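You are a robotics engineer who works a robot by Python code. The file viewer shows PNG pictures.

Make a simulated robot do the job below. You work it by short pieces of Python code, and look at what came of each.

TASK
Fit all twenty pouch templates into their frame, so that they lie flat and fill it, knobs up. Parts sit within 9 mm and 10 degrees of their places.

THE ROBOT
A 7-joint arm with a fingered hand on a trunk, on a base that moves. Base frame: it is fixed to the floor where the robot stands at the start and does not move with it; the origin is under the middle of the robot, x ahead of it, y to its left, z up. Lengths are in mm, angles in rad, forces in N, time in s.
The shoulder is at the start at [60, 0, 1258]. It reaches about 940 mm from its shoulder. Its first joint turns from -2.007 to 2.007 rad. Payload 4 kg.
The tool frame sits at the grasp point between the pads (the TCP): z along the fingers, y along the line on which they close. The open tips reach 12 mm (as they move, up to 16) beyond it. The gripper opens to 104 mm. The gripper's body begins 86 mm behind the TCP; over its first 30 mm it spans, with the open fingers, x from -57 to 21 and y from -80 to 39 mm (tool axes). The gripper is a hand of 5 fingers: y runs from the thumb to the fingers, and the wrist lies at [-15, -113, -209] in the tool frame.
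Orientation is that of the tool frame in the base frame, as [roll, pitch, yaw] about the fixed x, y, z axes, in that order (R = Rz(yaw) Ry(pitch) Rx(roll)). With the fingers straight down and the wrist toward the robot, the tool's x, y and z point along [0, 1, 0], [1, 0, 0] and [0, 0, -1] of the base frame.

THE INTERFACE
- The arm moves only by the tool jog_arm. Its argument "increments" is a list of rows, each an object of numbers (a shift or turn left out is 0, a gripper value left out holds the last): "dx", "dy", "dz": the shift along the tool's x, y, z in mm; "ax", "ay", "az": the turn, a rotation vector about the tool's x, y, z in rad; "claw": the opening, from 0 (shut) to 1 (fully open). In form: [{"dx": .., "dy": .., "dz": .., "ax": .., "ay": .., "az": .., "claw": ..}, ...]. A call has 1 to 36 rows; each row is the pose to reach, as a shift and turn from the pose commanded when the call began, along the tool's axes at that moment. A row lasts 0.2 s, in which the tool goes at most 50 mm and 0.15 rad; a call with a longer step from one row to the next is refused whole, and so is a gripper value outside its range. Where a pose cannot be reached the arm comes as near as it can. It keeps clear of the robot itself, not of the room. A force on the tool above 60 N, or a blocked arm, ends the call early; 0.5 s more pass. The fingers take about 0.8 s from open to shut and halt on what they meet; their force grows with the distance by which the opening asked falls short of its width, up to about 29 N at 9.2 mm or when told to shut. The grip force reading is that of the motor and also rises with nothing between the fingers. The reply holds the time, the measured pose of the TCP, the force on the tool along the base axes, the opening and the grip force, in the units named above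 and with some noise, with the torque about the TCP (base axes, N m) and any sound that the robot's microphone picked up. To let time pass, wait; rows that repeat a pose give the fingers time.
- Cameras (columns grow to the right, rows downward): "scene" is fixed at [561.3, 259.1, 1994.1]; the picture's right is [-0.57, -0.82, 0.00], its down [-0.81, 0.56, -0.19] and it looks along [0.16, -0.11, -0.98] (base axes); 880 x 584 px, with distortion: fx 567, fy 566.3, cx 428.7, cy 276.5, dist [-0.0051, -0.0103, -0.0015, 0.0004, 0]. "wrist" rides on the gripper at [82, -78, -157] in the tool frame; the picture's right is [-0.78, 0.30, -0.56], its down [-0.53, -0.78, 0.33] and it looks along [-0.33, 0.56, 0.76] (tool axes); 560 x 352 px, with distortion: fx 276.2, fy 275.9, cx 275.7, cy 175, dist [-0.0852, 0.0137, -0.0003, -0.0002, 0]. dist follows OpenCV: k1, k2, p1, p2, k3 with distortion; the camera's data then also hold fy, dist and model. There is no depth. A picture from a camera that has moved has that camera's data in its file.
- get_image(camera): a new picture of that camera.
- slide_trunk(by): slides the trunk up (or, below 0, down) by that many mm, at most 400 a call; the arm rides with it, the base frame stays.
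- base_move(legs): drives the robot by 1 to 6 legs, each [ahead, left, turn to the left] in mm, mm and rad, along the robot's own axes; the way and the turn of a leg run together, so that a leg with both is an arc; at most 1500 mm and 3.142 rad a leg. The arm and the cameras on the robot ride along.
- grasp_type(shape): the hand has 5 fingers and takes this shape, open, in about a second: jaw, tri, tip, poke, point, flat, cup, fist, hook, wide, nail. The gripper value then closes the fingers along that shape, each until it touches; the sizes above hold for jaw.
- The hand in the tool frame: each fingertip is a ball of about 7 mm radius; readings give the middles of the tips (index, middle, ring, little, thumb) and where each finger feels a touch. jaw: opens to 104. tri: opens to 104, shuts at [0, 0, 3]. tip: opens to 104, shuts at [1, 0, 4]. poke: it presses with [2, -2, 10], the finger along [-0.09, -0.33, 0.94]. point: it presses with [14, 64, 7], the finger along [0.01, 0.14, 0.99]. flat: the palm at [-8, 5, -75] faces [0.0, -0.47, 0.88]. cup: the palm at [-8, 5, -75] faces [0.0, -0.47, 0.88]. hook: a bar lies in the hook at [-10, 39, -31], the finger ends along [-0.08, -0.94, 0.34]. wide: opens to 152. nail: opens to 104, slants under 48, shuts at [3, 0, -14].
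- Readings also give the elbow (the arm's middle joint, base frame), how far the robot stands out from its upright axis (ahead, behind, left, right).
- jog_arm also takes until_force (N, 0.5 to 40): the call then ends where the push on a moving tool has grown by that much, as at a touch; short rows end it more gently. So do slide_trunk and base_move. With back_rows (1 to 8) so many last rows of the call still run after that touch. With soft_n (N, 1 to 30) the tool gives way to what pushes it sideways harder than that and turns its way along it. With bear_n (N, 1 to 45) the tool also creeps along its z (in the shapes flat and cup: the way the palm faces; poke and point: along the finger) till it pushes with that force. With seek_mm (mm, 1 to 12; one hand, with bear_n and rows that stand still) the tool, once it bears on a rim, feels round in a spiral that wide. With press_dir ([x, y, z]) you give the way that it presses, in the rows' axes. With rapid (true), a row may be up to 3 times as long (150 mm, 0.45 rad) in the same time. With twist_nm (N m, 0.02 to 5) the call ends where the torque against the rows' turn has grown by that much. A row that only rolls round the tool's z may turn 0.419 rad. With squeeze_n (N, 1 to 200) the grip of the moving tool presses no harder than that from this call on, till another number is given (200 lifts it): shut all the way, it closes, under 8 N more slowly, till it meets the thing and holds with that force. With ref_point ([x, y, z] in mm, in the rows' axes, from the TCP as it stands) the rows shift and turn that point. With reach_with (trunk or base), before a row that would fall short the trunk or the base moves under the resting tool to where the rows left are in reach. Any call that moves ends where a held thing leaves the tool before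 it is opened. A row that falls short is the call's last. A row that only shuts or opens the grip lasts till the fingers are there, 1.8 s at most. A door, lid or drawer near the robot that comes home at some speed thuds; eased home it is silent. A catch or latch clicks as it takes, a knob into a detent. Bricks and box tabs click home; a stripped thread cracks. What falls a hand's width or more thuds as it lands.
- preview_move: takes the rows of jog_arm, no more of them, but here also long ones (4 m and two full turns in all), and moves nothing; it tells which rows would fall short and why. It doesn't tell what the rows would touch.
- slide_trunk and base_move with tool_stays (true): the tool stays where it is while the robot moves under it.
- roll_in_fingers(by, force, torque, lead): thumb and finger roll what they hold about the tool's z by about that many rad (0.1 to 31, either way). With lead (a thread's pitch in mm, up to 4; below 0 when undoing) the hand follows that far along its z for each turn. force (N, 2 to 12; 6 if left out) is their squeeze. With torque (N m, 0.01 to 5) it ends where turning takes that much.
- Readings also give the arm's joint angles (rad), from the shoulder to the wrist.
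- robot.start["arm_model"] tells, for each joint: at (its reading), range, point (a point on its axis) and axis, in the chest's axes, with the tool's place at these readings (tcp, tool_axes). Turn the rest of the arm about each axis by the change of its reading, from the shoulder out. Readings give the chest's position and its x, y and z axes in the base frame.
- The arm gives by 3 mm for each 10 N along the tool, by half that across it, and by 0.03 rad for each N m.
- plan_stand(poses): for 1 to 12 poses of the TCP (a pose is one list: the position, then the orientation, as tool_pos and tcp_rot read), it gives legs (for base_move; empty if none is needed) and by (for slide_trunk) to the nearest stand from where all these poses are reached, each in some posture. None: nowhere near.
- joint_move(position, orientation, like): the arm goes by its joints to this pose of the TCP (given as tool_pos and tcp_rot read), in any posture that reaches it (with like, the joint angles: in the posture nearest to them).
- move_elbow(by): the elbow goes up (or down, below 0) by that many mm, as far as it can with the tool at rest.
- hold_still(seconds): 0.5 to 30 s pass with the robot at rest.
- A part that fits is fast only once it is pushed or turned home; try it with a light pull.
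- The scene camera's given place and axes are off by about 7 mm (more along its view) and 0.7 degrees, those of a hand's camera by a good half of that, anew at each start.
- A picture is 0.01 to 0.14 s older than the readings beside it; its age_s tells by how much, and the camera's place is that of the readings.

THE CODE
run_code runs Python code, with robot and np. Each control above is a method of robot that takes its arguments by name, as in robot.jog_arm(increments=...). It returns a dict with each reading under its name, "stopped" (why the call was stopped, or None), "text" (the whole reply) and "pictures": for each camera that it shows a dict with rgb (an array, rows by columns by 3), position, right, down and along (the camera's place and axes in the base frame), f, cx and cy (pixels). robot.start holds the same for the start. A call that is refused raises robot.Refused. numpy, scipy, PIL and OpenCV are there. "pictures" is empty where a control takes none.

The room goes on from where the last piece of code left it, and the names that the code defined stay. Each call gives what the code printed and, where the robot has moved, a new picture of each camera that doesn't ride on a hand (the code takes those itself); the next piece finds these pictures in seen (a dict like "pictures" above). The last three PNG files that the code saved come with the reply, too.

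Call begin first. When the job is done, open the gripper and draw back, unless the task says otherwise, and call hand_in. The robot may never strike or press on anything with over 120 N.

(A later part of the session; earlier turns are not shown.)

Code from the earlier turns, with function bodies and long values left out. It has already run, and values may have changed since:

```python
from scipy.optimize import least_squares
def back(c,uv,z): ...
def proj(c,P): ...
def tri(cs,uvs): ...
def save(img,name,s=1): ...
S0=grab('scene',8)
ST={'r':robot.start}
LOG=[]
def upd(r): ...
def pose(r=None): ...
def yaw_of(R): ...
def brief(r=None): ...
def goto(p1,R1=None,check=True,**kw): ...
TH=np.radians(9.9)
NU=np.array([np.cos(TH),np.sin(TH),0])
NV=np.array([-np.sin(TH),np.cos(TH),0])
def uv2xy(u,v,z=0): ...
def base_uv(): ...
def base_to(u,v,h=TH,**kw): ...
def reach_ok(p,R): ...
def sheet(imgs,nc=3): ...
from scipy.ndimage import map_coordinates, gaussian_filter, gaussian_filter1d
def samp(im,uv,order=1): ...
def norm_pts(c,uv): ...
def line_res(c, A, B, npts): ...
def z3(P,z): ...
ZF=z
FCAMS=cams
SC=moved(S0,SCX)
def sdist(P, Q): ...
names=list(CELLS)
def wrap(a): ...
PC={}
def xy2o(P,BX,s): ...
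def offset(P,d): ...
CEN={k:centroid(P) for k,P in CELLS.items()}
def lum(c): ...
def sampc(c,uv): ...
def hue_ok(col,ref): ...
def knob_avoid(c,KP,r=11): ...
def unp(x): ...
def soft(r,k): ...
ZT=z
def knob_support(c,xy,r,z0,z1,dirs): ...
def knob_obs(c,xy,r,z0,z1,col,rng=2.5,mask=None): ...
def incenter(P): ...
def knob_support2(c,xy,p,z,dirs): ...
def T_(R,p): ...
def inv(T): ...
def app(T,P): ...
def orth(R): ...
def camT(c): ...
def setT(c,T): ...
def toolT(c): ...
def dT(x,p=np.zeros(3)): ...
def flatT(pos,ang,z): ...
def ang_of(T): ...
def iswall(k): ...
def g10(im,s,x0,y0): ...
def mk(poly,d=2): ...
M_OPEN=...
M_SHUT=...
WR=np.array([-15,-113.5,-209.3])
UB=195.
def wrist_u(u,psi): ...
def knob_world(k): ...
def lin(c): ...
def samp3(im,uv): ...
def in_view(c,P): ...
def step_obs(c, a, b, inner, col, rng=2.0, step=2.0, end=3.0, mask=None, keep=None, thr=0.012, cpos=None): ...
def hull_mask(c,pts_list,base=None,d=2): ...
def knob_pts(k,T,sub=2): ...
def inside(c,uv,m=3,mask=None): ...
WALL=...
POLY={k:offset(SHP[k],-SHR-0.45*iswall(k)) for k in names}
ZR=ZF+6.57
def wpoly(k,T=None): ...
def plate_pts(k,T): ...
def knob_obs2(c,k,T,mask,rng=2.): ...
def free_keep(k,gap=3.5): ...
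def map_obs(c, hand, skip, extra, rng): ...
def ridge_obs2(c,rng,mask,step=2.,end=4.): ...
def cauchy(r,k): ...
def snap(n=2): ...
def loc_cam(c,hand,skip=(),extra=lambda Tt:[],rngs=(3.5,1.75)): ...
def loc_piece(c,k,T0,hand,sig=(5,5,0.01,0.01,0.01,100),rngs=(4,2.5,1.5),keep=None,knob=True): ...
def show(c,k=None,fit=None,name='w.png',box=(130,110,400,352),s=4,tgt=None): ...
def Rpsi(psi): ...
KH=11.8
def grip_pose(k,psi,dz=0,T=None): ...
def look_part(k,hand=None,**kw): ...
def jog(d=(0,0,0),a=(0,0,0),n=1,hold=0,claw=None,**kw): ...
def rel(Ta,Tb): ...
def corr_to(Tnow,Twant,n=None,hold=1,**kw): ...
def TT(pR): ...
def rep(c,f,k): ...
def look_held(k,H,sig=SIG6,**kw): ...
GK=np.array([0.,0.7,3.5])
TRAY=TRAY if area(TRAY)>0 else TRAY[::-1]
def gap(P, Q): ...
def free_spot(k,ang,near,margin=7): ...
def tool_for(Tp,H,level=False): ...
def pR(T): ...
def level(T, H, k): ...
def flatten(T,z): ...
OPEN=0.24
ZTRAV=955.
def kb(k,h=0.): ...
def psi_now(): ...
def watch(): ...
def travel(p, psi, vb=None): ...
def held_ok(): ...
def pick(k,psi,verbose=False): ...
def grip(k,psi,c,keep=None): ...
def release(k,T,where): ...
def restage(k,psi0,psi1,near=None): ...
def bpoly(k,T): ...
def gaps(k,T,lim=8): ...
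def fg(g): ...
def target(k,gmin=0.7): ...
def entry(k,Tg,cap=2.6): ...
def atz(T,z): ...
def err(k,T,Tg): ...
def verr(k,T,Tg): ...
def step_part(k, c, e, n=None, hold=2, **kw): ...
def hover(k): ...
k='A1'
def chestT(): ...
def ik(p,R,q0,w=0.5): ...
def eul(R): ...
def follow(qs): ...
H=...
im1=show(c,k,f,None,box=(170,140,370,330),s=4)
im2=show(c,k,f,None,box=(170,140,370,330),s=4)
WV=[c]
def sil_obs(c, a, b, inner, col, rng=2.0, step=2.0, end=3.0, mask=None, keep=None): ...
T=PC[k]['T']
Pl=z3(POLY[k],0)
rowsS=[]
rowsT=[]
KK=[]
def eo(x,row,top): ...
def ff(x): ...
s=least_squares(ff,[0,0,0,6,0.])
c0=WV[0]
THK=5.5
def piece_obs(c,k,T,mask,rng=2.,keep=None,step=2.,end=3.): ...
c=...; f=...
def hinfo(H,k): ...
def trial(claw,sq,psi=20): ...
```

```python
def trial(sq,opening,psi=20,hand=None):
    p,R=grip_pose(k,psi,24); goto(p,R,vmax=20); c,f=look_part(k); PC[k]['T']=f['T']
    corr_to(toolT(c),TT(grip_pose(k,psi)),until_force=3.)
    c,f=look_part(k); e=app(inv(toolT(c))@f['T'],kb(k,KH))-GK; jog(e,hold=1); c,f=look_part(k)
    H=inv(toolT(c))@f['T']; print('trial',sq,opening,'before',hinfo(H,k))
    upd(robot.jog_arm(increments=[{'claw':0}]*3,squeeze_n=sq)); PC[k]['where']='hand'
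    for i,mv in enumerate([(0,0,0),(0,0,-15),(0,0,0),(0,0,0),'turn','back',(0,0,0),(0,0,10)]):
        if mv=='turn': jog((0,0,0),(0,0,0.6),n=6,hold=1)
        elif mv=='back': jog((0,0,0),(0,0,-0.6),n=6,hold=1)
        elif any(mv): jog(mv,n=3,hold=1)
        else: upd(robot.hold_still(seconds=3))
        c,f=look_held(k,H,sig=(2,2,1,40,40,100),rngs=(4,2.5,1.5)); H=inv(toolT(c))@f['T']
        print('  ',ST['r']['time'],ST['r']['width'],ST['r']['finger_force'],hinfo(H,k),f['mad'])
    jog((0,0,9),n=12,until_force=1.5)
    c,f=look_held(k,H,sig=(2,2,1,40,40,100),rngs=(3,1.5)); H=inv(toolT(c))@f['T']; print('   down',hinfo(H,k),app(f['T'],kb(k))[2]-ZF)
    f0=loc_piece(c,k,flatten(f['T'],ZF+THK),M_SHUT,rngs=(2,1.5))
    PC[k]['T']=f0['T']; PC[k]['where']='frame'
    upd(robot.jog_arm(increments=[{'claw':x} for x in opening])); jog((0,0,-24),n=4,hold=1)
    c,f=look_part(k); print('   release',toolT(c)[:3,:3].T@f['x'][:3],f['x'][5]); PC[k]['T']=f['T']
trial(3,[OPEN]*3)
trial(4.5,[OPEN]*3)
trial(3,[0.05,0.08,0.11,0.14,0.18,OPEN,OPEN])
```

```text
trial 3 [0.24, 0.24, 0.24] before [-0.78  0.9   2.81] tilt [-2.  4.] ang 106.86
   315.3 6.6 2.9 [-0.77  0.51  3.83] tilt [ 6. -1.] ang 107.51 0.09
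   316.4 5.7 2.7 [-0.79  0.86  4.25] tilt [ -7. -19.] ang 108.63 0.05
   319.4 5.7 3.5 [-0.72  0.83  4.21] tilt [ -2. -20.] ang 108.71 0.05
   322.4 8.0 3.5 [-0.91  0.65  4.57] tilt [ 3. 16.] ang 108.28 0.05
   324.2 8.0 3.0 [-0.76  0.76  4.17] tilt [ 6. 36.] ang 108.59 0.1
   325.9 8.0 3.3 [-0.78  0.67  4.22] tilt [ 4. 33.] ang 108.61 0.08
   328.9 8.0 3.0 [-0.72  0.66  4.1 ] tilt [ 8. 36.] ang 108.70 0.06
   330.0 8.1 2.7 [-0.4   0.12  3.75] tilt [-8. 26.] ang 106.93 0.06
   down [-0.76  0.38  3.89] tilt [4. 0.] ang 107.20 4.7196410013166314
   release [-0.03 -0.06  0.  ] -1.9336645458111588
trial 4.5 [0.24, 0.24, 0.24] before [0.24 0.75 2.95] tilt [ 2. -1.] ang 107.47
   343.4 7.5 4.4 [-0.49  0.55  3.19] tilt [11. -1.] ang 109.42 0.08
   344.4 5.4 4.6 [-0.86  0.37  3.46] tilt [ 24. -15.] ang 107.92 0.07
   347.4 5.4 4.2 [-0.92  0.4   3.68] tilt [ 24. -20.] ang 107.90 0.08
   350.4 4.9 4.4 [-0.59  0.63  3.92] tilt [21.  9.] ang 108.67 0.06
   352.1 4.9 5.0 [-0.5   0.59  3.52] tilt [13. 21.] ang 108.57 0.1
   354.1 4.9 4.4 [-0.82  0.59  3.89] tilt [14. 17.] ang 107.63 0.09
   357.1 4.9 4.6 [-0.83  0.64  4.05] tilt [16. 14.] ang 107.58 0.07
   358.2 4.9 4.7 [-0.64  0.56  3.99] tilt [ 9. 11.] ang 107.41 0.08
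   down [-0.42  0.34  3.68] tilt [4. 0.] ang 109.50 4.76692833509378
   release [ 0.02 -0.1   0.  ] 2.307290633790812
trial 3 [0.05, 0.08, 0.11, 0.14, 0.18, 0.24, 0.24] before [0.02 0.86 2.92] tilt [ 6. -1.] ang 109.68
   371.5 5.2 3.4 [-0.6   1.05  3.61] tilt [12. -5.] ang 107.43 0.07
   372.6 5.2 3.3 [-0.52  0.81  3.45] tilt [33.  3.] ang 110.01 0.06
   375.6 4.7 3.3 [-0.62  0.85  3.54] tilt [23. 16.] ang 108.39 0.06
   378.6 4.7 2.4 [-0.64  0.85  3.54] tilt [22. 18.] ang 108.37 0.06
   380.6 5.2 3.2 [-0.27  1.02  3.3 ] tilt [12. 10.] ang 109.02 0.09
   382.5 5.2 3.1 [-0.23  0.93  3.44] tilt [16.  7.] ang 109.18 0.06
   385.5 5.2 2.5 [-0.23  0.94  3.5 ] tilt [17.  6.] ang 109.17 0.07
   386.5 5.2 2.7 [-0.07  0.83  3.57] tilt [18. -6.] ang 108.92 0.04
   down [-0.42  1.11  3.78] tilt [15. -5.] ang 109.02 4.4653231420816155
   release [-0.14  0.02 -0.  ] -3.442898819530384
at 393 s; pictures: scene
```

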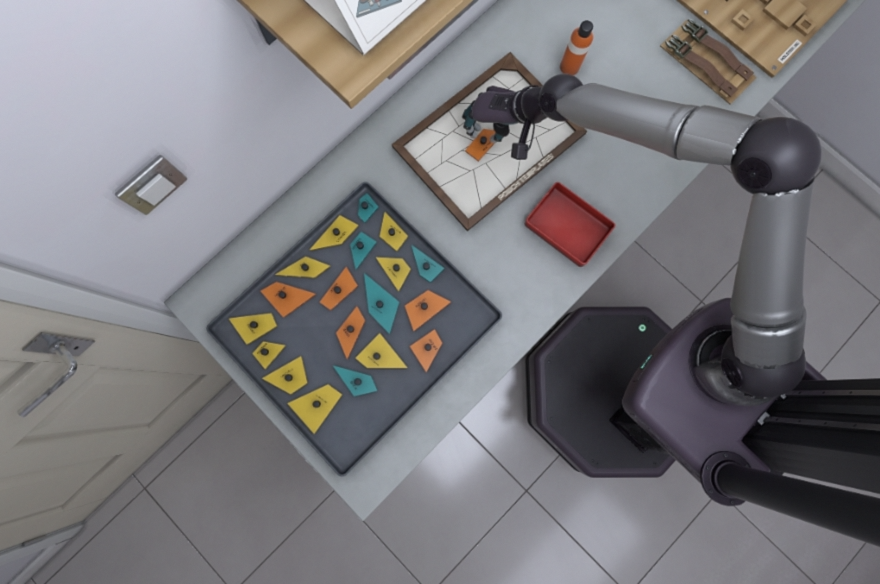

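```python
THK=5.2; SQ=3.8; GK=np.array([-0.3,0.7,3.3])
def held_ok():
    r=ST['r']; return r['finger_force']>1.5 and 2<r['width']<10.5
def grip(k,psi,c,keep=None,lift=4.):
    r=corr_to(toolT(c),TT(grip_pose(k,psi)),until_force=3.); assert not r['stopped'],r['text']
    for i in range(3):
        c,f=look_part(k,keep=keep,rngs=(2,1.5)); e=app(inv(toolT(c))@f['T'],kb(k,KH))-GK
        if np.abs(e[:2]).max()<0.55 and abs(e[2])<0.8 or i==2: break
        jog(e,hold=1)
    PC[k]['T']=f['T']; H0=inv(toolT(c))@f['T']
    r=upd(robot.jog_arm(increments=[{'claw':0.0}]*3,squeeze_n=SQ)); upd(robot.hold_still(seconds=1.5))
    assert held_ok(),ST['r']['text']
    PC[k]['where']='hand'
    if lift: jog((0,0,-lift),n=2,hold=1)
    c,f=look_held(k,H0,sig=(3,3,0.7,20,20,100),keep=keep); H=inv(toolT(c))@f['T']; PC[k]['H']=H
    print('picked',k,'w',ST['r']['width'],'ff',ST['r']['finger_force'],hinfo(H,k),'turned %.0f'%rel(H0,H)[5],'n',f['n'],'mad',f['mad'])
    ST['im']=show(c,k,f,None,box=(170,140,370,330),s=3)
    return H
def release(k,T,where):
    PC[k]['T']=T; PC[k]['where']=where
    upd(robot.jog_arm(increments=[{'claw':OPEN}]*3))
    assert ST['r']['width']>20,ST['r']['text']
    jog((0,0,-24),n=4,hold=1)
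    c,f=look_part(k,rngs=(3,1.5),keep=None if where=='tray' else nb_keep(k))
    PC[k]['T']=f['T']; return c,f
def nb_keep(k,g=2.2):
    oth=[wpoly(j)[:,:2] for j in names if j!=k and PC[j]['where']=='frame']
    def keep(P):
        ok=np.ones(len(P),bool)
        for Q in oth: ok&=sdist(Q,P[:,:2])>g
        return ok
    return keep
def zlow(k,T): return app(T,z3(POLY[k],-THK))[:,2].min()
def bottom(k,T): # the flat pose under the plate's lower face
    return flatT(app(T,[0,0,-THK])[:2],ang_of(T),ZF+THK)
def lower_in(k,c,f,need=None):
    Te=PC[k]['Te']; ge=min(list(gaps(k,Te).values())+[9]); need=max(0.7,ge-0.9) if need is None else need
    for i in range(9):
        Tb=bottom(k,f['T']); e=err(k,Tb,Te); dz=ZR+2.2-zlow(k,f['T']); g=min(list(gaps(k,Tb).values())+[9])
        print('  hover',e.round(1),'dz %.1f'%dz,'gap %.2f'%g,'n',f['n'],'mad',f['mad'],'tilt',(f['T'][:2,2]*1e3).round(),c['info'][:2])
        if i and abs(dz)<1.6 and g>need and verr(k,Tb,Te)<2.5 and f['mad']<0.25: break
        e[2]=dz; r=step_part(k,c,e,hold=1,until_force=2.5); assert not r['stopped'],r['text']
        c,f=look_held(k,PC[k]['H'],sig=(1,1,0.4,15,15,40),rngs=(2.5,1.5)); PC[k]['H']=inv(toolT(c))@f['T']
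    else: raise RuntimeError('no alignment')
    ST['im_h']=show(c,k,f,None,box=(170,140,370,330),s=3,tgt=PC[k]['Tg'])
    d=app(f['T'],kb(k))[2]-(ZF+THK); z0=toolT(c)[2,3]; H=PC[k]['H']
    r=jog((0,0,d+2.5),n=int((d+2.5)/0.9)+1,until_force=1.8)
    c=loc_cam(snap(),M_SHUT,(k,),lambda Tt:[plate_pts(k,Tt@H),knob_pts(k,Tt@H)]); left=d-(z0-toolT(c)[2,3])
    print('  down: left %.1f'%left,'F',r['force'],'stopped' if r['stopped'] else '')
    return c,left
def flat_held(k,c):
    f=loc_piece(c,k,flatten(toolT(c)@PC[k]['H'],ZF+THK),M_SHUT,sig=(0.8,0.8,0.15,3,3,35),rngs=(2.5,1.5),keep=nb_keep(k)); PC[k]['H']=inv(toolT(c))@f['T']; return f
def cam_held(k):
    H=PC[k]['H']; return loc_cam(snap(),M_SHUT,(k,),lambda Tt:[plate_pts(k,Tt@H),knob_pts(k,Tt@H)])
def slide_home(k,c,tol=0.5,nmax=7):
    Tg=PC[k]['Tg']; z0=toolT(c)[2,3]
    for i in range(nmax+1):
        f=flat_held(k,c); e=err(k,f['T'],Tg); ve=verr(k,f['T'],Tg)
        print('  slide',e.round(1),'verr %.2f'%ve,'n',f['n'],'mad',f['mad'],'F',ST['r']['force'])
        if ve<tol+0.05*max(0,i-2) or i==nmax: break
        e[2]=np.clip(z0+0.1-toolT(c)[2,3],-0.5,0.5); gain=0.85 if ve<1.2 else 0.9; e[[0,1,3]]*=gain
        r=step_part(k,c,e,n=max(1,int(ve/1.0)),hold=1,until_force=3.)
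        if r['stopped']: print('  contact',r['force'])
        c=cam_held(k)
    ST['im_s']=show(c,k,f,None,box=(170,140,370,330),s=3,tgt=Tg); return c,f
def finish(k,c,f):
    Tb=flatten(f['T'],ZF+THK); c,f=release(k,Tb,'frame'); Tg=PC[k]['Tg']
    print('placed',k,'release shift',err(k,Tb,f['T']).round(1),'off cell',(f['T'][:2,3]-CEN[k]).round(2),'%.2f deg'%np.degrees(ang_of(f['T'])),'verr %.2f'%verr(k,f['T'],Tg),fg(gaps(k,f['T'])),'n',f['n'],'mad',f['mad'])
    ST['im_r']=show(c,k,f,None,box=(170,140,370,330),s=3); return c,f
def place(k):
    c,f=hover(k); c,left=lower_in(k,c,f); assert left<1.8,'not down'
    c,f=slide_home(k,c); c,f=finish(k,c,f)
    save(sheet([ST['im_h'],ST['im_s'],ST['im_r']],3),k+'.png'); return c,f
PC[k]['T']=atz(PC[k]['T'],ZF+THK); print(np.degrees(ang_of(PC[k]['T'])))
psi=15+np.degrees(ang_of(PC[k]['T'])); pick(k,psi); c,f=place(k)
```

```text
10.640345960128679
picked A1 w 3.5 ff 3.9 [-0.07  1.49  2.67] tilt [ 6. 14.] ang 115.06 turned -9 n [ 2 11 22 69] mad 0.06
target A1 [0.4  0.04] 0.00 deg {'w3': 0.89, 'w4': 1.21} entry [-1.57 -1.52] {'w3': 2.59, 'w4': 2.58}
psi 15
cam (284, 0.05, array([ 1.4, -1.2,  0.8,  1. , -0.2,  0.8])) | n [ 1 12 21 45] mad 0.14 knob in tool [0.1  1.47 2.6 ] ang in tool -22.50 z 908.65 tilt [ 9. 13.] sd [0.2 0.1 0.3 9.4 8.3 4.9]
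  hover [  0.5   1.7   0.  -46.2] dz -24.0 gap 2.09 n [ 1 12 21 45] mad 0.14 tilt [ 9. 13.] (284, 0.05)
  hover [ -0.1   1.4   0.  -50.3] dz -0.3 gap 1.32 n [ 1 12 19  8] mad 0.11 tilt [13.  9.] (217, 0.06)
  hover [  0.1  -0.5   0.  -14.9] dz -0.1 gap 1.77 n [ 1 12 22  1] mad 0.08 tilt [ 8. -3.] (191, 0.06)
  down: left -0.8 F [-0.1, 0.7, 2.4] stopped
  slide [ 1.7  1.  -0.   4.8] verr 2.15 n [ 1 12 22 67] mad 0.1 F [-0.1, 0.7, 2.4]
  slide [ 1.1  0.6 -0.  22.1] verr 2.17 n [ 2 12 22 58] mad 0.22 F [0.1, 0.2, 0.2]
  slide [-0.1 -0.   0.  -3. ] verr 0.21 n [ 2 12 22 28] mad 0.06 F [-0.2, -0.1, 0.6]
placed A1 release shift [ 0.4 -0.2 -0.   3.2] off cell [ 0.86 -0.16] 0.35 deg verr 0.82 {'w3': 0.29, 'w4': 1.33} n [ 7 32 22 38] mad 0.13
at 424 s; pictures: scene, A1.png
```

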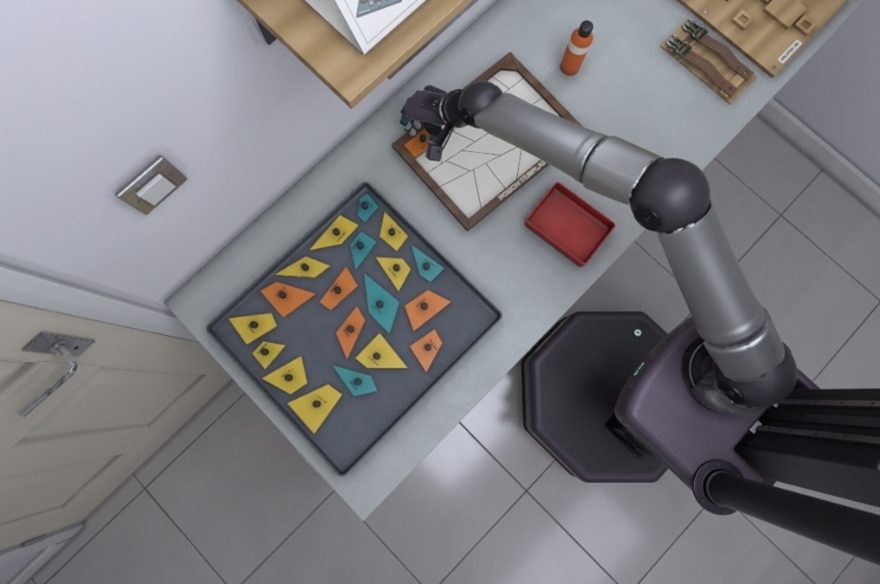

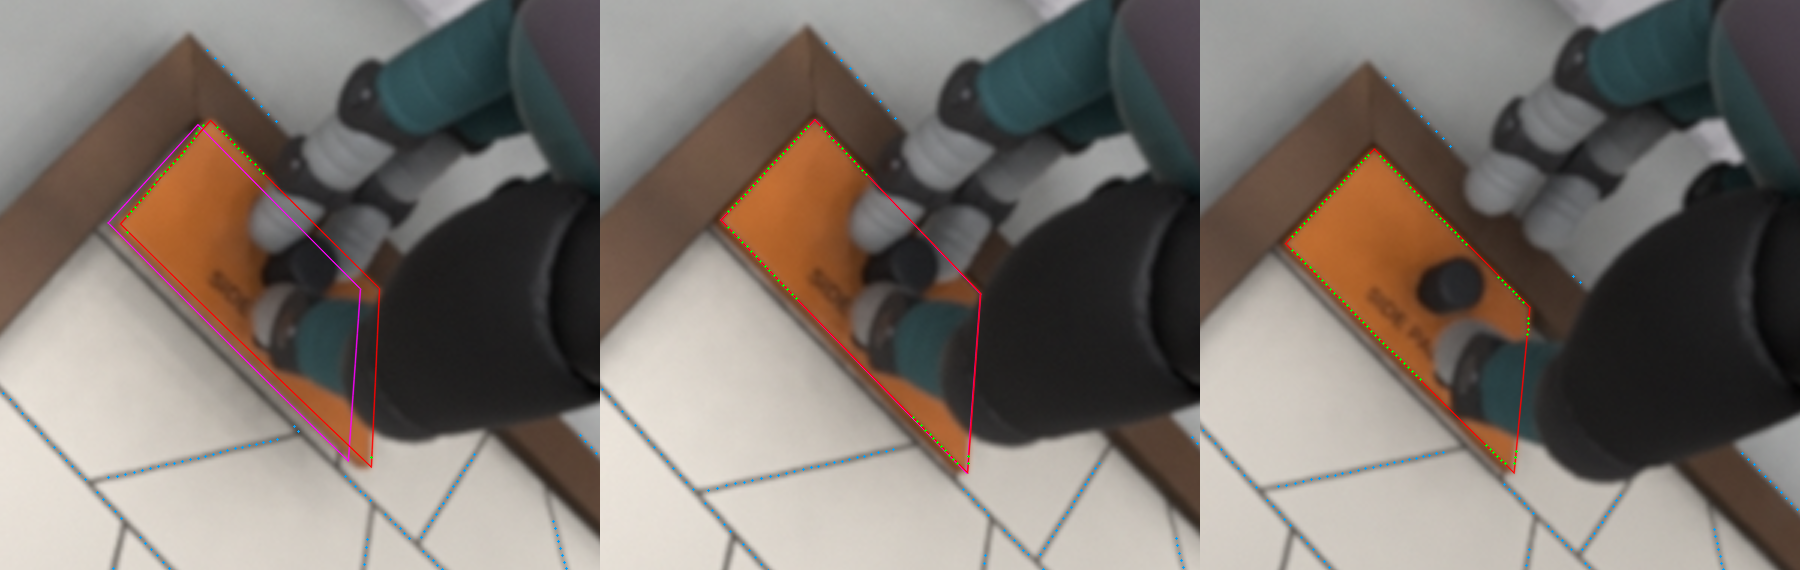

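```python
for r in LOG[-11:]: print(r['time'],r['tool_pos'],'%.1f'%(1e3*yaw_of(pose(r)[1])),r['width'],r['finger_force'],r['fingertips'][0],r['fingertips'][1],r['fingertips'][4])
def whiteish(c,Q,n,offs=(2.2,3.2,4.5)):
    ok=np.zeros(len(Q),bool)
    for o in offs:
        out=samp3(c['rgb'],Q+o*n); ok|=(out.min(1)>112)&(out.max(1)-out.min(1)<30)
    return ok
def sil_obs(c,a,b,inner,col,rng=2.,step=2.,end=3.,mask=None,keep=None):
    Ln=np.linalg.norm(b-a); t=np.arange(end,Ln-end,step)/Ln
    P=a+(b-a)*t[:,None]; P=P[in_view(c,P)]
    if keep is not None and len(P): P=P[keep(P)]
    if len(P)==0: return np.zeros((0,2)),np.zeros(0)
    uv=proj(c,P); m=inside(c,uv,3,mask); P=P[m]; uv=uv[m]
    if len(P)==0: return np.zeros((0,2)),np.zeros(0)
    d=proj(c,P+(b-a)/Ln)-uv; d/=np.linalg.norm(d,axis=1)[:,None]; n=np.c_[-d[:,1],d[:,0]]
    if ((proj(c,P+(inner-P)*0.01)-uv)*n).sum()>0: n=-n
    s=np.arange(-rng-3,rng+3.01,0.25); G=uv[:,None]+n[:,None]*s[None,:,None]; ch=lin(c)[...,int(np.argmin(col))]
    pr=sum(samp(ch,G+d[:,None]*k) for k in(-.8,0,.8))/3
    g=gaussian_filter1d(pr,2.,axis=1,order=1,mode='nearest')*4
    gi=g[:,12:-12]; pk=(gi>=g[:,11:-13])&(gi>g[:,13:-11])&(gi>np.maximum(0.025,0.45*gi.max(1,keepdims=True)))
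    k=pk.argmax(1)+12; ar=np.arange(len(P)); y0,y1,y2=g[ar,k-1],g[ar,k],g[ar,k+1]
    off=s[k]+0.25*np.clip(0.5*(y0-y2)/np.minimum(y0-2*y1+y2,-1e-9),-1,1); Q=uv+n*off[:,None]
    ok=pk.any(1)&inside(c,Q,3,mask)&inside(c,Q+3*n,1,mask)&inside(c,Q-2*n,1,mask)&whiteish(c,Q,n)&hue_ok(samp3(c['rgb'],Q-3*n),col)
    return Q[ok],off[ok]
HIST=[]
_snap=snap
def snap(n=2):
    c=_snap(n); HIST.append((c,{j:(PC[j]['T'].copy(),PC[j]['where'],PC[j].get('H')) for j in names})); del HIST[:-40]; return c
save(FCAMS[8]['rgb'][0:110,260:400],'a.png',6); save(S0['rgb'][10:90,545:610],'b.png',8)
```

```text
409.1 [919.8, -139.6, 955.4] 446.2 5.7 4.4 [8.9, 7.5, 4.4] [-8.6, 9.6, 2.7] [0.0, -12.0, 3.5]
410.6 [900.4, -37.6, 954.5] 446.2 5.7 3.8 [8.9, 7.5, 4.4] [-9.2, 9.4, 3.8] [0.0, -12.0, 3.5]
412.4 [991.4, -23.9, 953.4] 437.2 5.7 3.3 [8.9, 7.5, 4.4] [-9.2, 9.4, 3.8] [0.0, -12.0, 3.5]
413.9 [987.6, -24.2, 922.4] 438.2 5.7 4.0 [8.9, 7.5, 4.4] [-9.2, 9.4, 3.8] [0.0, -12.0, 3.5]
415.4 [988.7, -23.5, 899.9] 398.2 4.3 3.8 [8.9, 7.5, 4.4] [-9.2, 9.4, 3.8] [-1.1, -12.0, 3.2]
416.4 [987.9, -23.0, 899.0] 346.2 4.0 4.1 [8.9, 7.5, 4.4] [-9.2, 9.4, 3.8] [-1.1, -12.0, 3.2]
419.8 [989.0, -21.9, 889.8] 346.2 5.3 3.5 [8.9, 7.5, 4.4] [-9.2, 9.4, 3.8] [0.0, -11.7, 2.9]
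420.6 [990.4, -21.6, 887.6] 346.2 5.3 3.5 [8.9, 7.5, 4.4] [-9.2, 9.4, 3.8] [0.0, -11.7, 2.9]
421.4 [991.1, -21.4, 889.3] 364.2 5.3 3.6 [8.9, 7.5, 4.4] [-9.2, 9.4, 3.8] [0.0, -11.7, 2.9]
423.1 [991.3, -21.5, 889.3] 364.2 23.9 0.1 [9.0, 18.7, 3.8] [-8.6, 18.9, 3.4] [-0.1, -21.0, 2.5]
424.4 [992.5, -21.0, 912.5] 364.2 23.9 0.0 [9.0, 18.7, 3.8] [-8.6, 18.9, 3.4] [-0.1, -21.0, 2.5]
at 424 s; pictures: a.png, b.png
```

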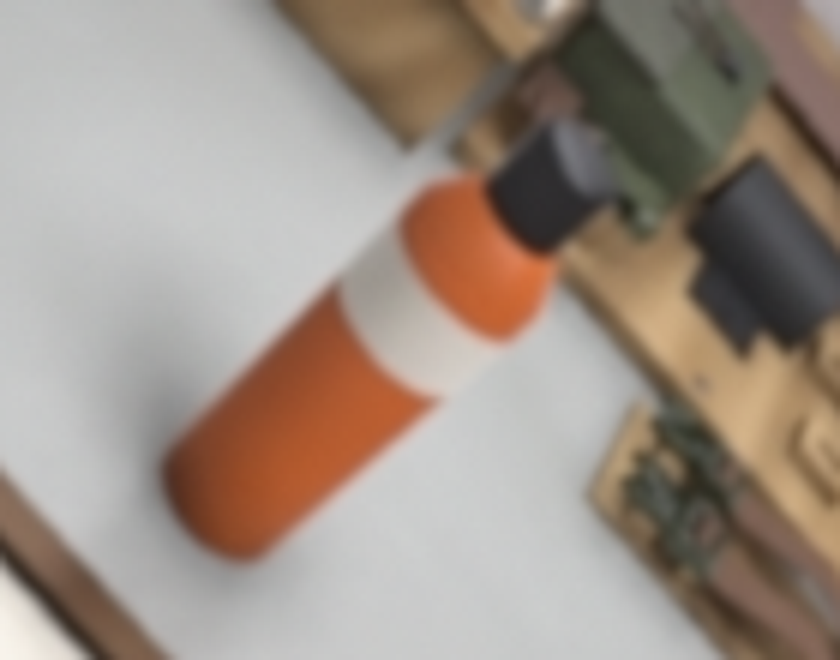

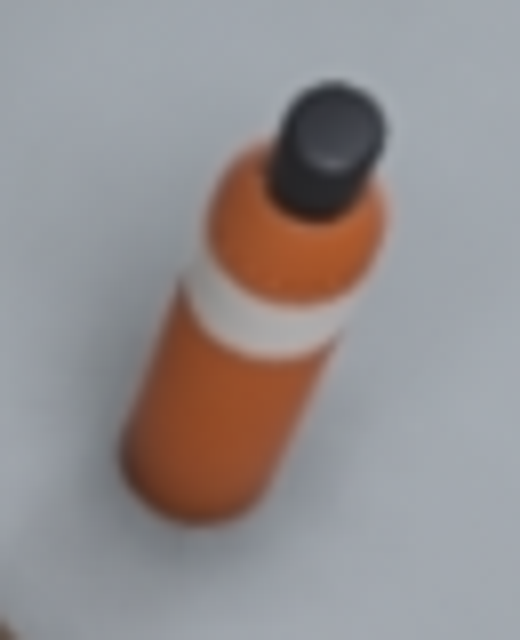

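```python
BOT=tri([SC,FCAMS[8]],[(586.1,25.4),(356.7,26.6)]); print('bottle cap',BOT,BOT@NU,BOT@NV,back(SC,[(569.2,66.3)],864))
def ub_for(p,psi):
    w=(p+Rpsi(psi)@WR)@NU; return float(min(UB,w-59-450))
def travel(p,psi,vb=None):
    p0,R0=pose()
    if p0[2]<ZTRAV-8: goto([p0[0],p0[1],ZTRAV],R0,vmax=20)
    R=Rpsi(psi); w=p+R@WR; u1=ub_for(p,psi)
    vb=np.clip(0.7*(w@NV)+0.3*(p@NV),-370,300) if vb is None else vb
    ub,v0,h=base_uv()
    if abs(vb-v0)>70 or ub>u1+25 or ub<u1-25:
        p0,R0=pose(); dv=np.clip(p@NV-vb,-60,60); vq=max(v0+dv,-380)
        q=uv2xy(np.clip(min(p@NU-u1,685)+ub,0,880),vq,ZTRAV)
        goto(q,R,vmax=30,wmax=0.11); watch()
        base_to(u1,vb); watch()
        assert base_uv()[0]<215,base_uv()
    q=np.r_[p[:2],ZTRAV]; assert reach_ok(q,R)
    goto(q,R,vmax=30,wmax=0.11); watch()
def watch():
    r=ST['r']; q=r['joint angles']
    assert r['elbow'][2]>1120,('elbow low',r['elbow'])
    if abs(q[4])>2 or abs(q[6])>2.4: print('JOINTS',q)
    if any(w in r['text'] for w in('sound','heard','thud','click')): print('SOUND:',r['text'])
def restage(k,psi0,psi1,near=None):
    p0=PC[k]['T'][:2,3].copy(); H=pick(k,psi0)
    ang=wrap(ang_of(PC[k]['T'])+np.radians(psi1-psi0)); sp=free_spot(k,ang,p0 if near is None else np.array(near,float))
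    Tt=level(flatT(sp,ang,ZT),H,k); travel(Tt[:3,3],psi1,vb=base_uv()[1] if np.linalg.norm(sp-p0)<120 else None)
    goto(Tt[:3,3]+[0,0,26],Tt[:3,:3],vmax=15); assert held_ok()
    c,f=look_held(k,H,sig=(1.5,1.5,0.5,20,20,80)); assert f['mad']<0.3; H=inv(toolT(c))@f['T']
    Tt=level(flatT(sp,ang,ZT+4),H,k); r=corr_to(toolT(c),Tt,until_force=3.); assert not r['stopped'],r['text']
    r=jog((0,0,6.5),n=8,until_force=1.8)
    c,f=look_held(k,H,sig=(1.5,1.5,0.5,20,20,80)); z=app(f['T'],kb(k))[2]; assert abs(z-ZT)<1.6,z
    c,f=release(k,flatten(f['T'],ZT),'tray'); print('restaged',k,f['T'][:2,3],'ang %.1f'%np.degrees(ang_of(f['T'])),f['mad'],f['n'])
    return c,f
def refresh(c,hand,extra=(),skip=(),verbose=True):
    # measure again the placed parts that show well in this picture
    m=hull_mask(c,list(extra),hand,3); out={}
    for j in names:
        if PC[j]['where']!='frame' or j in skip: continue
        P=wpoly(j)
        if not in_view(c,P).all() or inside(c,proj(c,P),3,m).sum()<3 or np.linalg.norm(P.mean(0)-c['position'])>300: continue
        f=loc_piece(c,j,PC[j]['T'],m,sig=(0.7,0.7,0.01,0.01,0.01,18),rngs=(2.5,1.5),keep=nb_keep(j))
        if f is None or f['mad']>0.25 or f['n'].sum()<15: continue
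        out[j]=round(float(verr(j,f['T'],PC[j]['T'])),2); PC[j]['T']=f['T']
    if verbose: print('  refreshed',out)
def hover(k):
    H=PC[k]['H']; Tg=target(k); Tt=level(Tg,H,k); psi=np.degrees(wrap(yaw_of(Tt[:3,:3])-TH))
    travel(Tt[:3,3],psi); goto(Tt[:3,3]+[0,0,34],Tt[:3,:3],vmax=15); assert held_ok(),ST['r']['text']
    c,f=look_held(k,H,sig=(1.5,1.5,0.4,20,20,80),rngs=(4,2.5,1.5)); PC[k]['H']=H=inv(toolT(c))@f['T']
    refresh(c,M_SHUT,[plate_pts(k,f['T'])])
    Tg=target(k); Te=entry(k,Tg); PC[k]['Tg']=Tg; PC[k]['Te']=Te
    print('target',k,'psi %.0f'%psi,Tg[:2,3]-CEN[k],'%.2f deg'%np.degrees(ang_of(Tg)),fg(gaps(k,Tg)),'entry',Te[:2,3]-Tg[:2,3],fg(gaps(k,Te)))
    return c,f
def do(k,psi_place):
    psi=psi_place+np.degrees(ang_of(PC[k]['T'])); assert abs(psi)<85,psi
    pick(k,psi); return place(k)
c,f=restage('A2',-50,50)
c,f=do('A2',15)
```

```text
bottle cap [ 954.63 -386.51 1006.55] 873.9602573336206 -544.8810918155477 [[ 954.91 -387.44  864.  ]]
picked A2 w 7.1 ff 3.9 [-0.93  2.12  3.19] tilt [-7. -2.] ang -140.75 turned -4 n [24  4  0 13] mad 0.08
restaged A2 [796.51 434.31] ang -71.9 0.11 [24 16 24 18]
picked A2 w 2.4 ff 3.5 [-1.48  0.39  3.36] tilt [ 3. 15.] ang 115.48 turned 3 n [ 0  7 19  8] mad 0.11
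  refreshed {'A1': 0.6}
target A2 psi 16 [0.4  0.04] 0.00 deg {'w3': 0.79, 'A1': 1.05} entry [-1.52 -2.89] {'w3': 2.56, 'A1': 2.56}
  hover [ 0.2 -3.7  0.  -1.8] dz -24.2 gap -0.57 n [ 0  9 29 17] mad 0.16 tilt [23.  4.] (425, 0.05)
  hover [-0.1 -0.1  0.  10.3] dz 0.6 gap 2.09 n [ 0  7 26 17] mad 0.17 tilt [21.  7.] (400, 0.05)
  down: left -0.2 F [0.4, 0.1, 0.8] stopped
  slide [ 1.3  3.4 -0.  29.9] verr 4.58 n [ 0  7 28 29] mad 0.14 F [0.4, 0.1, 0.8]
  slide [ -0.9   0.4   0.  -18.4] verr 1.46 n [ 0  7  0 27] mad 0.22 F [-0.7, -0.5, 1.0]
  slide [ 1.4  0.3  0.  37.8] verr 2.59 n [ 1  6  0 26] mad 0.57 F [-0.7, 0.0, 1.0]
  slide [ -0.7  -0.5  -0.  -15.9] verr 1.34 n [ 0  6  0 29] mad 0.25 F [0.4, 0.6, -0.4]
  slide [ -0.7   0.3   0.  -15. ] verr 1.16 n [ 0  7 11 26] mad 0.2 F [-0.6, 0.3, -0.1]
  slide [ 0.2 -0.1  0.  12.7] verr 0.56 n [ 0  6  0 13] mad 0.11 F [-0.7, 0.0, 0.4]
placed A2 release shift [-0.5 -0.3  0.  -0.2] off cell [-0.28 -0.25] -0.74 deg verr 1.14 {'w3': 1.07, 'A1': 0.75} n [ 1 33  0 17] mad 0.07
at 495 s; pictures: scene, A2.png
```

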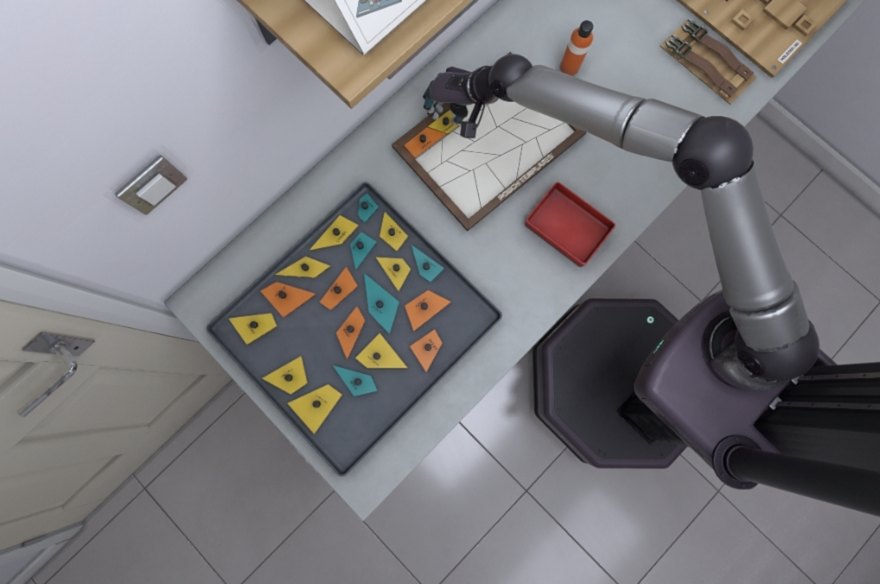

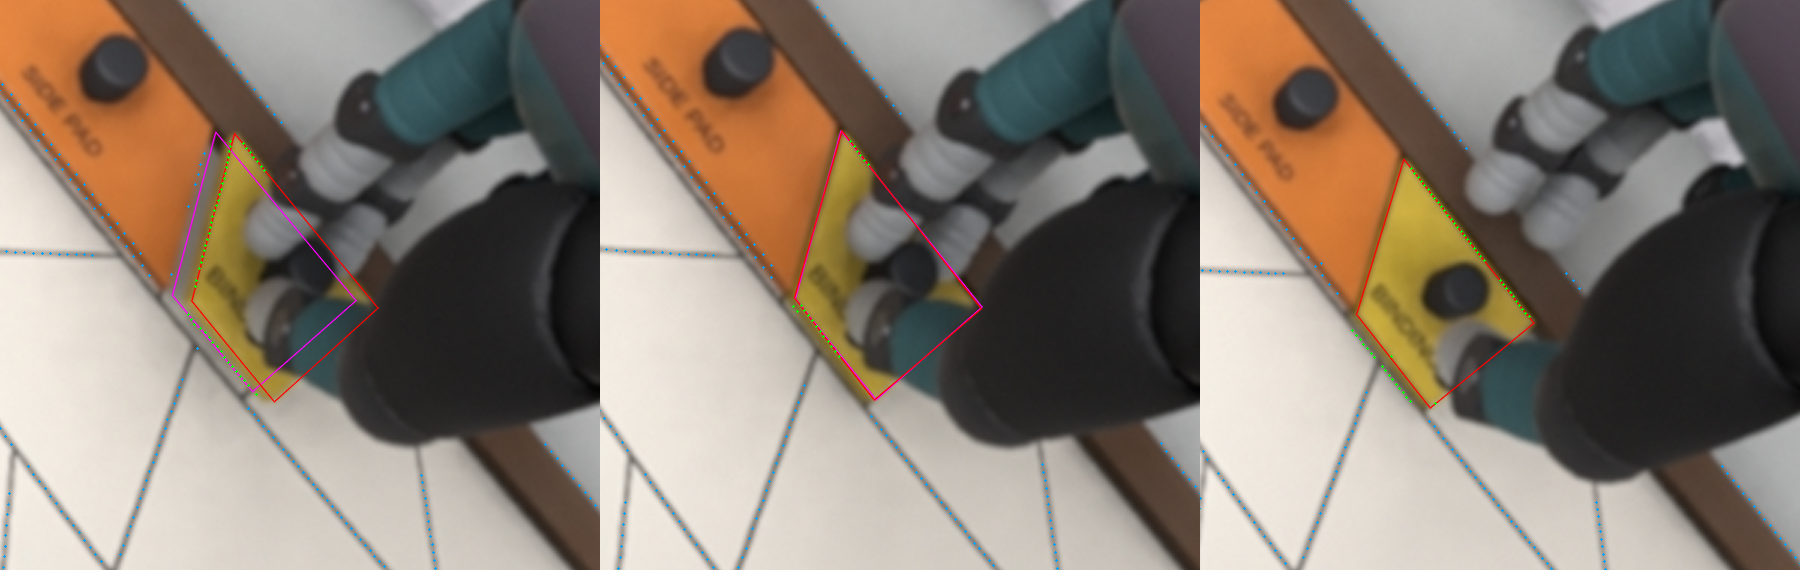

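```python
def edge_prof(c,k,T,i,mask,s=np.arange(-5,9.01,0.5)):
    P3=wpoly(k,T); a,b=P3[i],P3[(i+1)%len(P3)]; Ln=np.linalg.norm(b-a); t=np.arange(5,Ln-5,1.)/Ln; P=a+(b-a)*t[:,None]; uv=proj(c,P)
    d=proj(c,P+(b-a)/Ln)-uv; d/=np.linalg.norm(d,axis=1)[:,None]; n=np.c_[-d[:,1],d[:,0]]
    if ((proj(c,P+(P3.mean(0)-P)*0.01)-uv)*n).sum()>0: n=-n
    G=uv[:,None]+n[:,None]*s[None,:,None]; ok=inside(c,G,2,mask).all(1)
    band=np.mean(((proj(c,P-[0,0,THK])-uv)*n).sum(1))
    return (samp3(lin(c),G[ok]).mean(0) if ok.any() else None),band,ok.sum()
np.set_printoptions(linewidth=220)
for j,i in [('A2',1),('A2',2),('A2',3),('A1',1),('A1',2),('A1',3)]:
    pr,band,n=edge_prof(c,j,PC[j]['T'],i,hull_mask(c,[knob_pts(j,PC[j]['T'])],M_OPEN))
    if pr is not None: print(j,i,'band %.1f'%band,n); print((pr.T*1000).round().astype(int))
save(c['rgb'][120:300,150:330],'w.png',7)
```

```text
A2 1 band -3.2 22
[[483 484 484 483 482 478 468 445 402 336 256 176 111  73  59  59  65  71  74  76  76  76  75  74  73  72  71  70  69]
 [339 340 340 339 339 337 332 317 286 237 177 117  70  43  33  33  37  41  43  44  44  44  43  42  42  41  41  40  40]
 [ 43  43  43  44  45  47  49  50  48  42  31  20  12   8   9  13  19  24  27  28  28  28  28  27  27  27  27  26  26]]
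A2 2 band 2.2 36
[[504 507 512 518 524 526 516 488 439 377 319 285 290 331 395 462 517 555 579 592 599 604 607 609 610 610 609 610 610]
 [355 358 362 367 372 373 364 340 297 240 183 142 123 125 139 155 167 173 176 177 178 179 180 180 181 181 181 181 182]
 [ 41  41  42  43  46  49  50  49  43  33  23  17  15  19  25  31  34  35  35  34  33  33  33  33  34  34  34  34  35]]
A2 3 band 2.7 20
[[529 534 539 543 545 542 526 496 449 388 326 273 239 214 191 175 172 191 237 301 362 413 446 470 490 506 525 540 557]
 [374 378 381 384 386 385 374 353 318 273 229 192 170 157 146 139 143 166 213 276 336 386 417 439 458 473 490 504 520]
 [ 42  42  43  44  47  50  52  52  49  44  39  37  42  50  60  71  90 123 175 240 300 349 378 399 415 429 444 455 469]]
A1 1 band -3.3 36
[[664 662 658 652 641 617 572 500 405 302 214 156 130 127 132 138 140 139 137 135 133 131 130 128 127 125 124 123 122]
 [203 203 202 202 201 198 188 167 136 101  72  55  52  59  68  75  78  78  77  76  74  73  73  72  71  70  69  68  67]
 [ 43  43  44  45  47  49  50  46  39  30  22  19  22  30  39  46  49  49  48  47  47  46  46  45  44  43  43  42  42]]
A1 2 band -1.6 27
[[776 774 771 768 764 755 736 698 630 525 400 274 171 112  92 100 121 144 161 172 177 178 179 178 178 178 179 180 180]
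 [242 240 239 239 239 239 237 228 210 176 132  87  51  33  31  43  61  78  90  98 100 100 100 100 100 100 101 101 101]
 [ 50  50  50  50  51  53  55  56  54  46  34  21  11   8  10  20  33  47  56  61  63  63  63  62  62  62  63  63  64]]
A1 3 band 2.8 76
[[692 702 706 708 708 707 704 697 681 647 586 503 414 341 302 298 312 322 311 278 247 245 288 367 455 529 581 614 636]
 [212 215 216 216 216 217 219 221 221 214 196 169 139 119 119 141 177 211 225 217 204 212 258 335 420 490 539 569 589]
 [ 43  43  43  43  43  44  47  51  55  57  56  50  43  42  52  79 118 158 181 182 175 187 232 304 383 448 492 518 535]]
at 495 s; pictures: w.png
```

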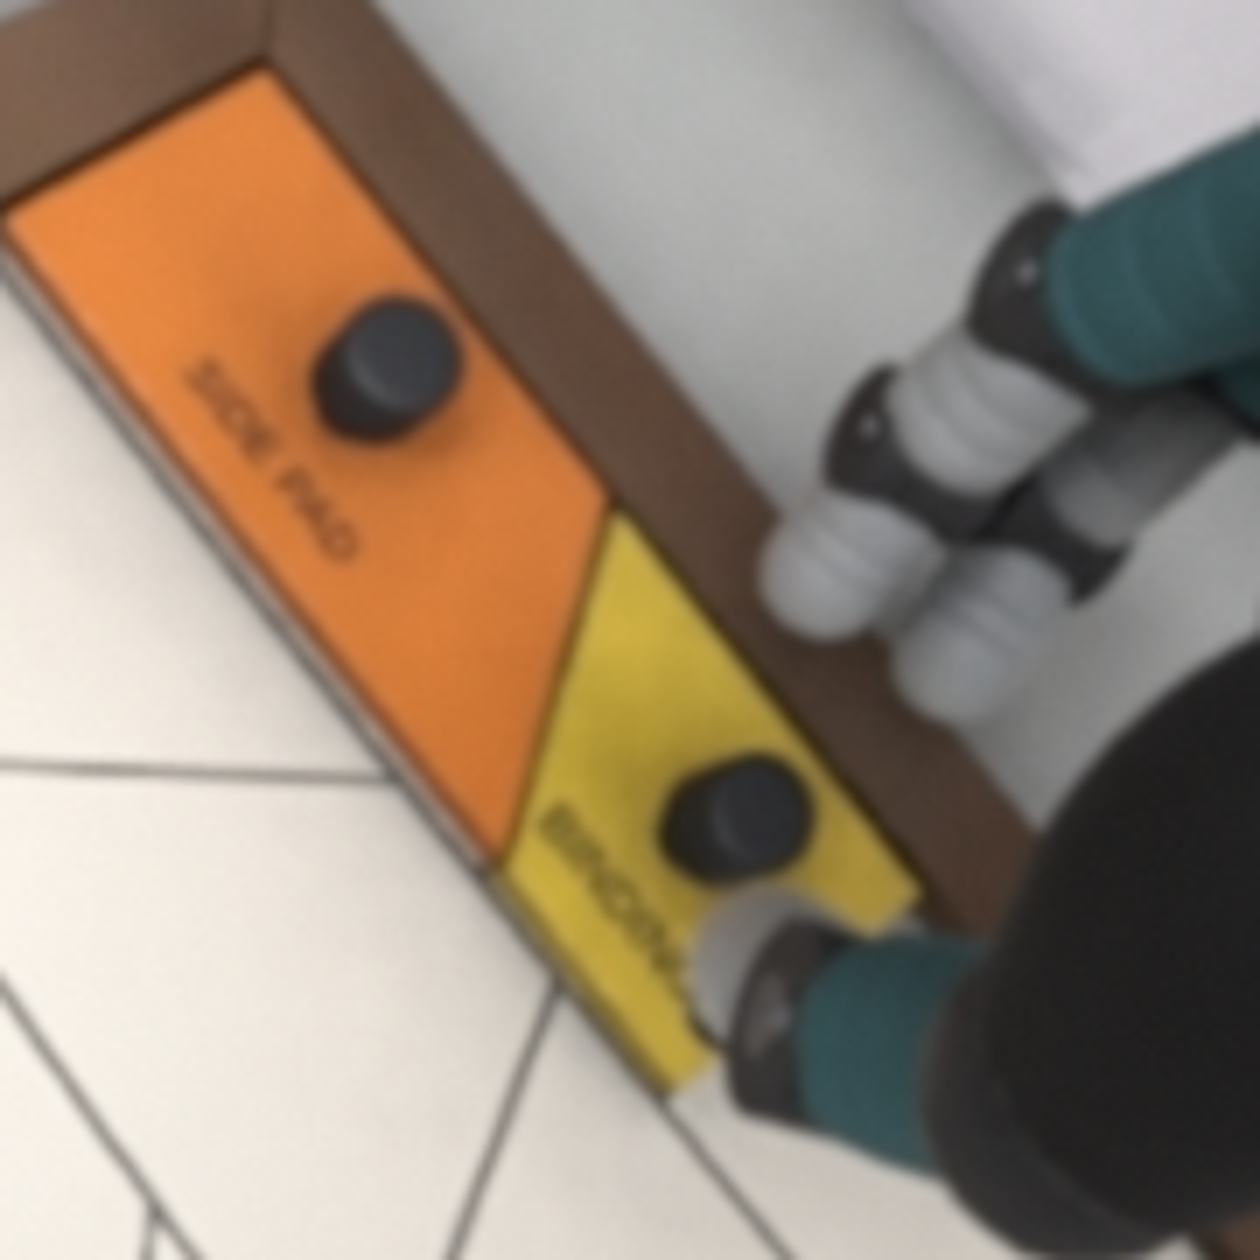

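```python
from scipy.special import ndtr
SG=1.12; _s=np.arange(-3.5,4.01,0.5); _E,_W=[a.ravel() for a in np.meshgrid(np.arange(-0.5,1.11,0.1),np.array([0.6,0.9,1.2,1.5,1.8,2.1,2.5,3,3.5,4.2,6]))]
_p1=ndtr((_s[None]-_E[:,None])/SG); _p2=ndtr((_s[None]-(_E+_W)[:,None])/SG); _B=np.stack([1-_p1,_p1-_p2,_p2],-1)
_B=np.concatenate([_B,np.tile([[[-0.3*0.22,0.22,0],[0,-0.02,0.02]]],(len(_E),1,1))],1); _PI=np.linalg.pinv(_B); _RS=np.eye(_B.shape[1])[None]-_B@_PI
def band_obs(c,a,b,inner,col,rng=2.,step=2.,end=3.,mask=None,keep=None):
    # the top face's edge where a dark band (side wall or gap) follows it
    Z=np.zeros((0,2)); Ln=np.linalg.norm(b-a); t=np.arange(end,Ln-end,step)/Ln
    P=a+(b-a)*t[:,None]; P=P[in_view(c,P)]
    if keep is not None and len(P): P=P[keep(P)]
    if len(P)==0: return Z
    uv=proj(c,P); m=inside(c,uv,3,mask); P=P[m]; uv=uv[m]
    if len(P)==0: return Z
    d=proj(c,P+(b-a)/Ln)-uv; d/=np.linalg.norm(d,axis=1)[:,None]; n=np.c_[-d[:,1],d[:,0]]
    if ((proj(c,P+(inner-P)*0.01)-uv)*n).sum()>0: n=-n
    w=(np.asarray(col)/255.)**3; w/=w.sum(); key='ch%d'%int(col[0]*7+col[1])
    if key not in c: c[key]=(lin(c)@w).astype(np.float32)
    ch=c[key]; s=np.arange(-rng-3,rng+3.01,0.25); G=uv[:,None]+n[:,None]*s[None,:,None]
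    pr=sum(samp(ch,G+d[:,None]*k) for k in(-1,0,1))/3
    g=-gaussian_filter1d(pr,1.5,axis=1,order=1,mode='nearest')*4
    gi=g[:,12:-12]; pk=(gi>=g[:,11:-13])&(gi>g[:,13:-11])&(gi>np.maximum(0.07*pr[:,4:5],0.45*gi.max(1,keepdims=True)))
    k=pk.argmax(1)+12; Q=uv+n*s[k][:,None]; G=Q[:,None]+n[:,None]*_s[None,:,None]
    y=sum(samp(ch,G+d[:,None]*k) for k in(-1,0,1))/3; y=np.c_[y/y[:,:1],np.zeros((len(y),2))]
    cost=(np.einsum('cij,nj->nci',_RS,y)**2).sum(2); wt=np.exp(-(cost-cost.min(1,keepdims=True))/(2*0.012**2)); e=(wt*_E).sum(1)/wt.sum(1)
    Q=Q+n*e[:,None]
    ok=pk.any(1)&(cost.min(1)<0.012)&inside(c,Q,3,mask)&inside(c,Q+3*n,1,mask)&inside(c,Q-2.5*n,1,mask)&hue_ok(samp3(c['rgb'],Q-2.8*n),col)
    return Q[ok]
_piece_obs_air=piece_obs
def piece_obs(c,k,T,mask,rng=2.,keep=None,step=2.,end=3.):
    if not (abs(T[2,3]-ZF-THK)<2.5 and sdist(WALL,T[None,:2,3])[0]<0): return _piece_obs_air(c,k,T,mask,rng,keep,step,end)
    Pl=z3(POLY[k],0); P3=app(T,Pl); A=[];B=[];Q=[];I=[]; col=PC[k]['col']; nz=T[:3,2]
    if not in_view(c,P3).all(): return None
    oth=[wpoly(j)[:,:2] for j in names if j!=k and PC[j]['where']=='frame' and np.linalg.norm(PC[j]['T'][:2,3]-T[:2,3])<130]
    def near(P,g=3.2):
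        ok=sdist(WALL,P[:,:2])>-g
        for O in oth: ok|=sdist(O,P[:,:2])<g
        return ok
    for i in range(len(P3)):
        i2=(i+1)%len(P3); a,b=P3[i],P3[i2]; n=np.cross(b-a,nz); n/=np.linalg.norm(n); v=c['position']-(a+b)/2; sl=(v@n)/(v@nz)
        m=(a+b)/2; u0=proj(c,m); d2=proj(c,m+(b-a)*0.01)-u0; d2/=np.linalg.norm(d2); n2=np.array([-d2[1],d2[0]])
        if (proj(c,m+n)-u0)@n2<0: n2=-n2
        band=(proj(c,m-nz*THK)-u0)@n2
        q=band_obs(c,a,b,P3.mean(0),col,rng,step,end,mask,None if band>1.3 else near)
        A+=[Pl[i]]*len(q);B+=[Pl[i2]]*len(q);Q+=list(q);I+=[i]*len(q)
        if band<=1.3:
            dz=np.array([0,0,-THK*(sl>0)]); qs,_=sil_obs(c,app(T,Pl[i]+dz),app(T,Pl[i2]+dz),app(T,Pl.mean(0)+dz),col,rng,step*(1 if band<-1.5 else 2),end,mask,lambda P:~near(P,4.5))
            qs=qs-n2*(0.55-0.6*min(abs(sl),0.7))
            A+=[Pl[i]+dz]*len(qs);B+=[Pl[i2]+dz]*len(qs);Q+=list(qs);I+=[i]*len(qs)
    if not Q: return None
    return np.array(A),np.array(B),norm_pts(c,np.array(Q)),np.array(Q),np.array(I)
# test 1: the loose A1 in the stored views
sv={j:dict(PC[j]) for j in('A1','A2')}; PC['A2']['where']='tray'
for c_ in WV:
    f=loc_piece(c_,'A1',atz(T,ZF+THK),M_OPEN); print(f['x'],f['mad'],f['em'],f['n'])
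PC['A2']['where']='frame'
for rep_ in range(2):
  for j in('A1','A2'):
    f=loc_piece(c,j,PC[j]['T'],M_OPEN,rngs=(2.5,1.5)); PC[j]['T']=f['T']; print(j,f['x'],f['mad'],f['em'],f['n'],f['T'][:2,3]-CEN[j],np.degrees(ang_of(f['T'])).round(2),fg(gaps(j,f['T'])))
show(c,'A2',f,box=(150,120,330,300),s=6)
for c_,st in HIST[-7:-1]:
    H=st['A2'][2]; c_=loc_cam(c_,M_SHUT,('A2',),lambda Tt:[plate_pts('A2',Tt@H)])
    f=loc_piece(c_,'A2',flatten(toolT(c_)@H,ZF+THK),M_SHUT,sig=(0.8,0.8,0.15,3,3,35),rngs=(2.5,1.5)); print(err('A2',f['T'],PC['A2']['Tg']),f['n'],f['mad'],f['em'],hinfo(inv(toolT(c_))@f['T'],'A2'))
```

```text
[ 0.26 -0.42  0.   -0.   -0.   -1.82] 0.1 [0.26, 0.1, 0.09, 0.08] [ 9 28 10 54]
[ 0.19 -0.31  0.    0.   -0.    0.43] 0.08 [0.36, 0.07, 0.07, 0.08] [14 29 21 54]
[ 0.27 -0.41  0.   -0.   -0.   -1.38] 0.07 [0.12, 0.03, 0.11, 0.05] [11 35 10 54]
[ 0.33 -0.57 -0.   -0.    0.   -4.73] 0.08 [0.13, -0.07, 0.02, -0.03] [15 40 22 39]
[ 0.35 -0.58  0.   -0.    0.   -2.08] 0.11 [0.1, 0.1, 0.07, 0.11] [25 16 22 27]
A1 [-0.64  0.02 -0.   -0.    0.   -0.36] 0.13 [-0.22, -0.21, -0.13, -0.09] [26 31 22 54] [0.58 0.17] 0.14 {'w3': 0.64, 'w4': 1.05, 'A2': 1.14}
A2 [ 0.12 -0.26 -0.   -0.    0.    0.99] 0.12 [None, -0.14, -0.02, -0.12] [ 0 27 22 18] [-0.16 -0.5 ] -0.68 {'w3': 1.0, 'A1': 1.43}
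A1 [ 0.  0. -0. -0.  0.  0.] 0.13 [-0.22, -0.21, -0.13, -0.09] [26 31 22 54] [0.58 0.17] 0.14 {'w3': 0.64, 'w4': 1.05, 'A2': 1.43}
A2 [-0.   -0.   -0.   -0.    0.    0.03] 0.13 [None, -0.14, -0.02, -0.12] [ 0 27 22 18] [-0.16 -0.5 ] -0.68 {'w3': 1.0, 'A1': 1.43}
[ 1.39  3.32  0.   31.04] [ 0  7 19 10] 0.1 [None, -0.1, -0.06, -0.02] [-1.1   0.19  3.26] tilt [5. 0.] ang 117.49
[-0.29  0.47  0.01  2.77] [ 0  7 17  8] 0.14 [None, -0.15, -0.05, -0.05] [-1.32  0.1   3.85] tilt [ 4. -1.] ang 117.37
[ 0.82 -0.18  0.02 21.49] [ 0  7 18 10] 0.16 [None, -0.19, -0.07, -0.08] [-1.27  0.24  3.48] tilt [ 4. -2.] ang 117.46
[ 0.   -0.64  0.    7.56] [ 0  6 18  8] 0.12 [None, -0.17, 0.02, -0.09] [-1.49 -0.04  3.83] tilt [ 3. -3.] ang 118.66
[-0.1   0.5   0.02  6.19] [ 0  6 19  7] 0.1 [None, -0.14, -0.03, -0.07] [-1.41  0.17  3.37] tilt [ 4. -4.] ang 117.66
[ 0.38  0.17  0.01 22.98] [ 0  6 18  7] 0.14 [None, -0.17, 0.0, -0.1] [-1.6   0.4   3.27] tilt [ 3. -6.] ang 118.04
at 495 s; pictures: w.png
```

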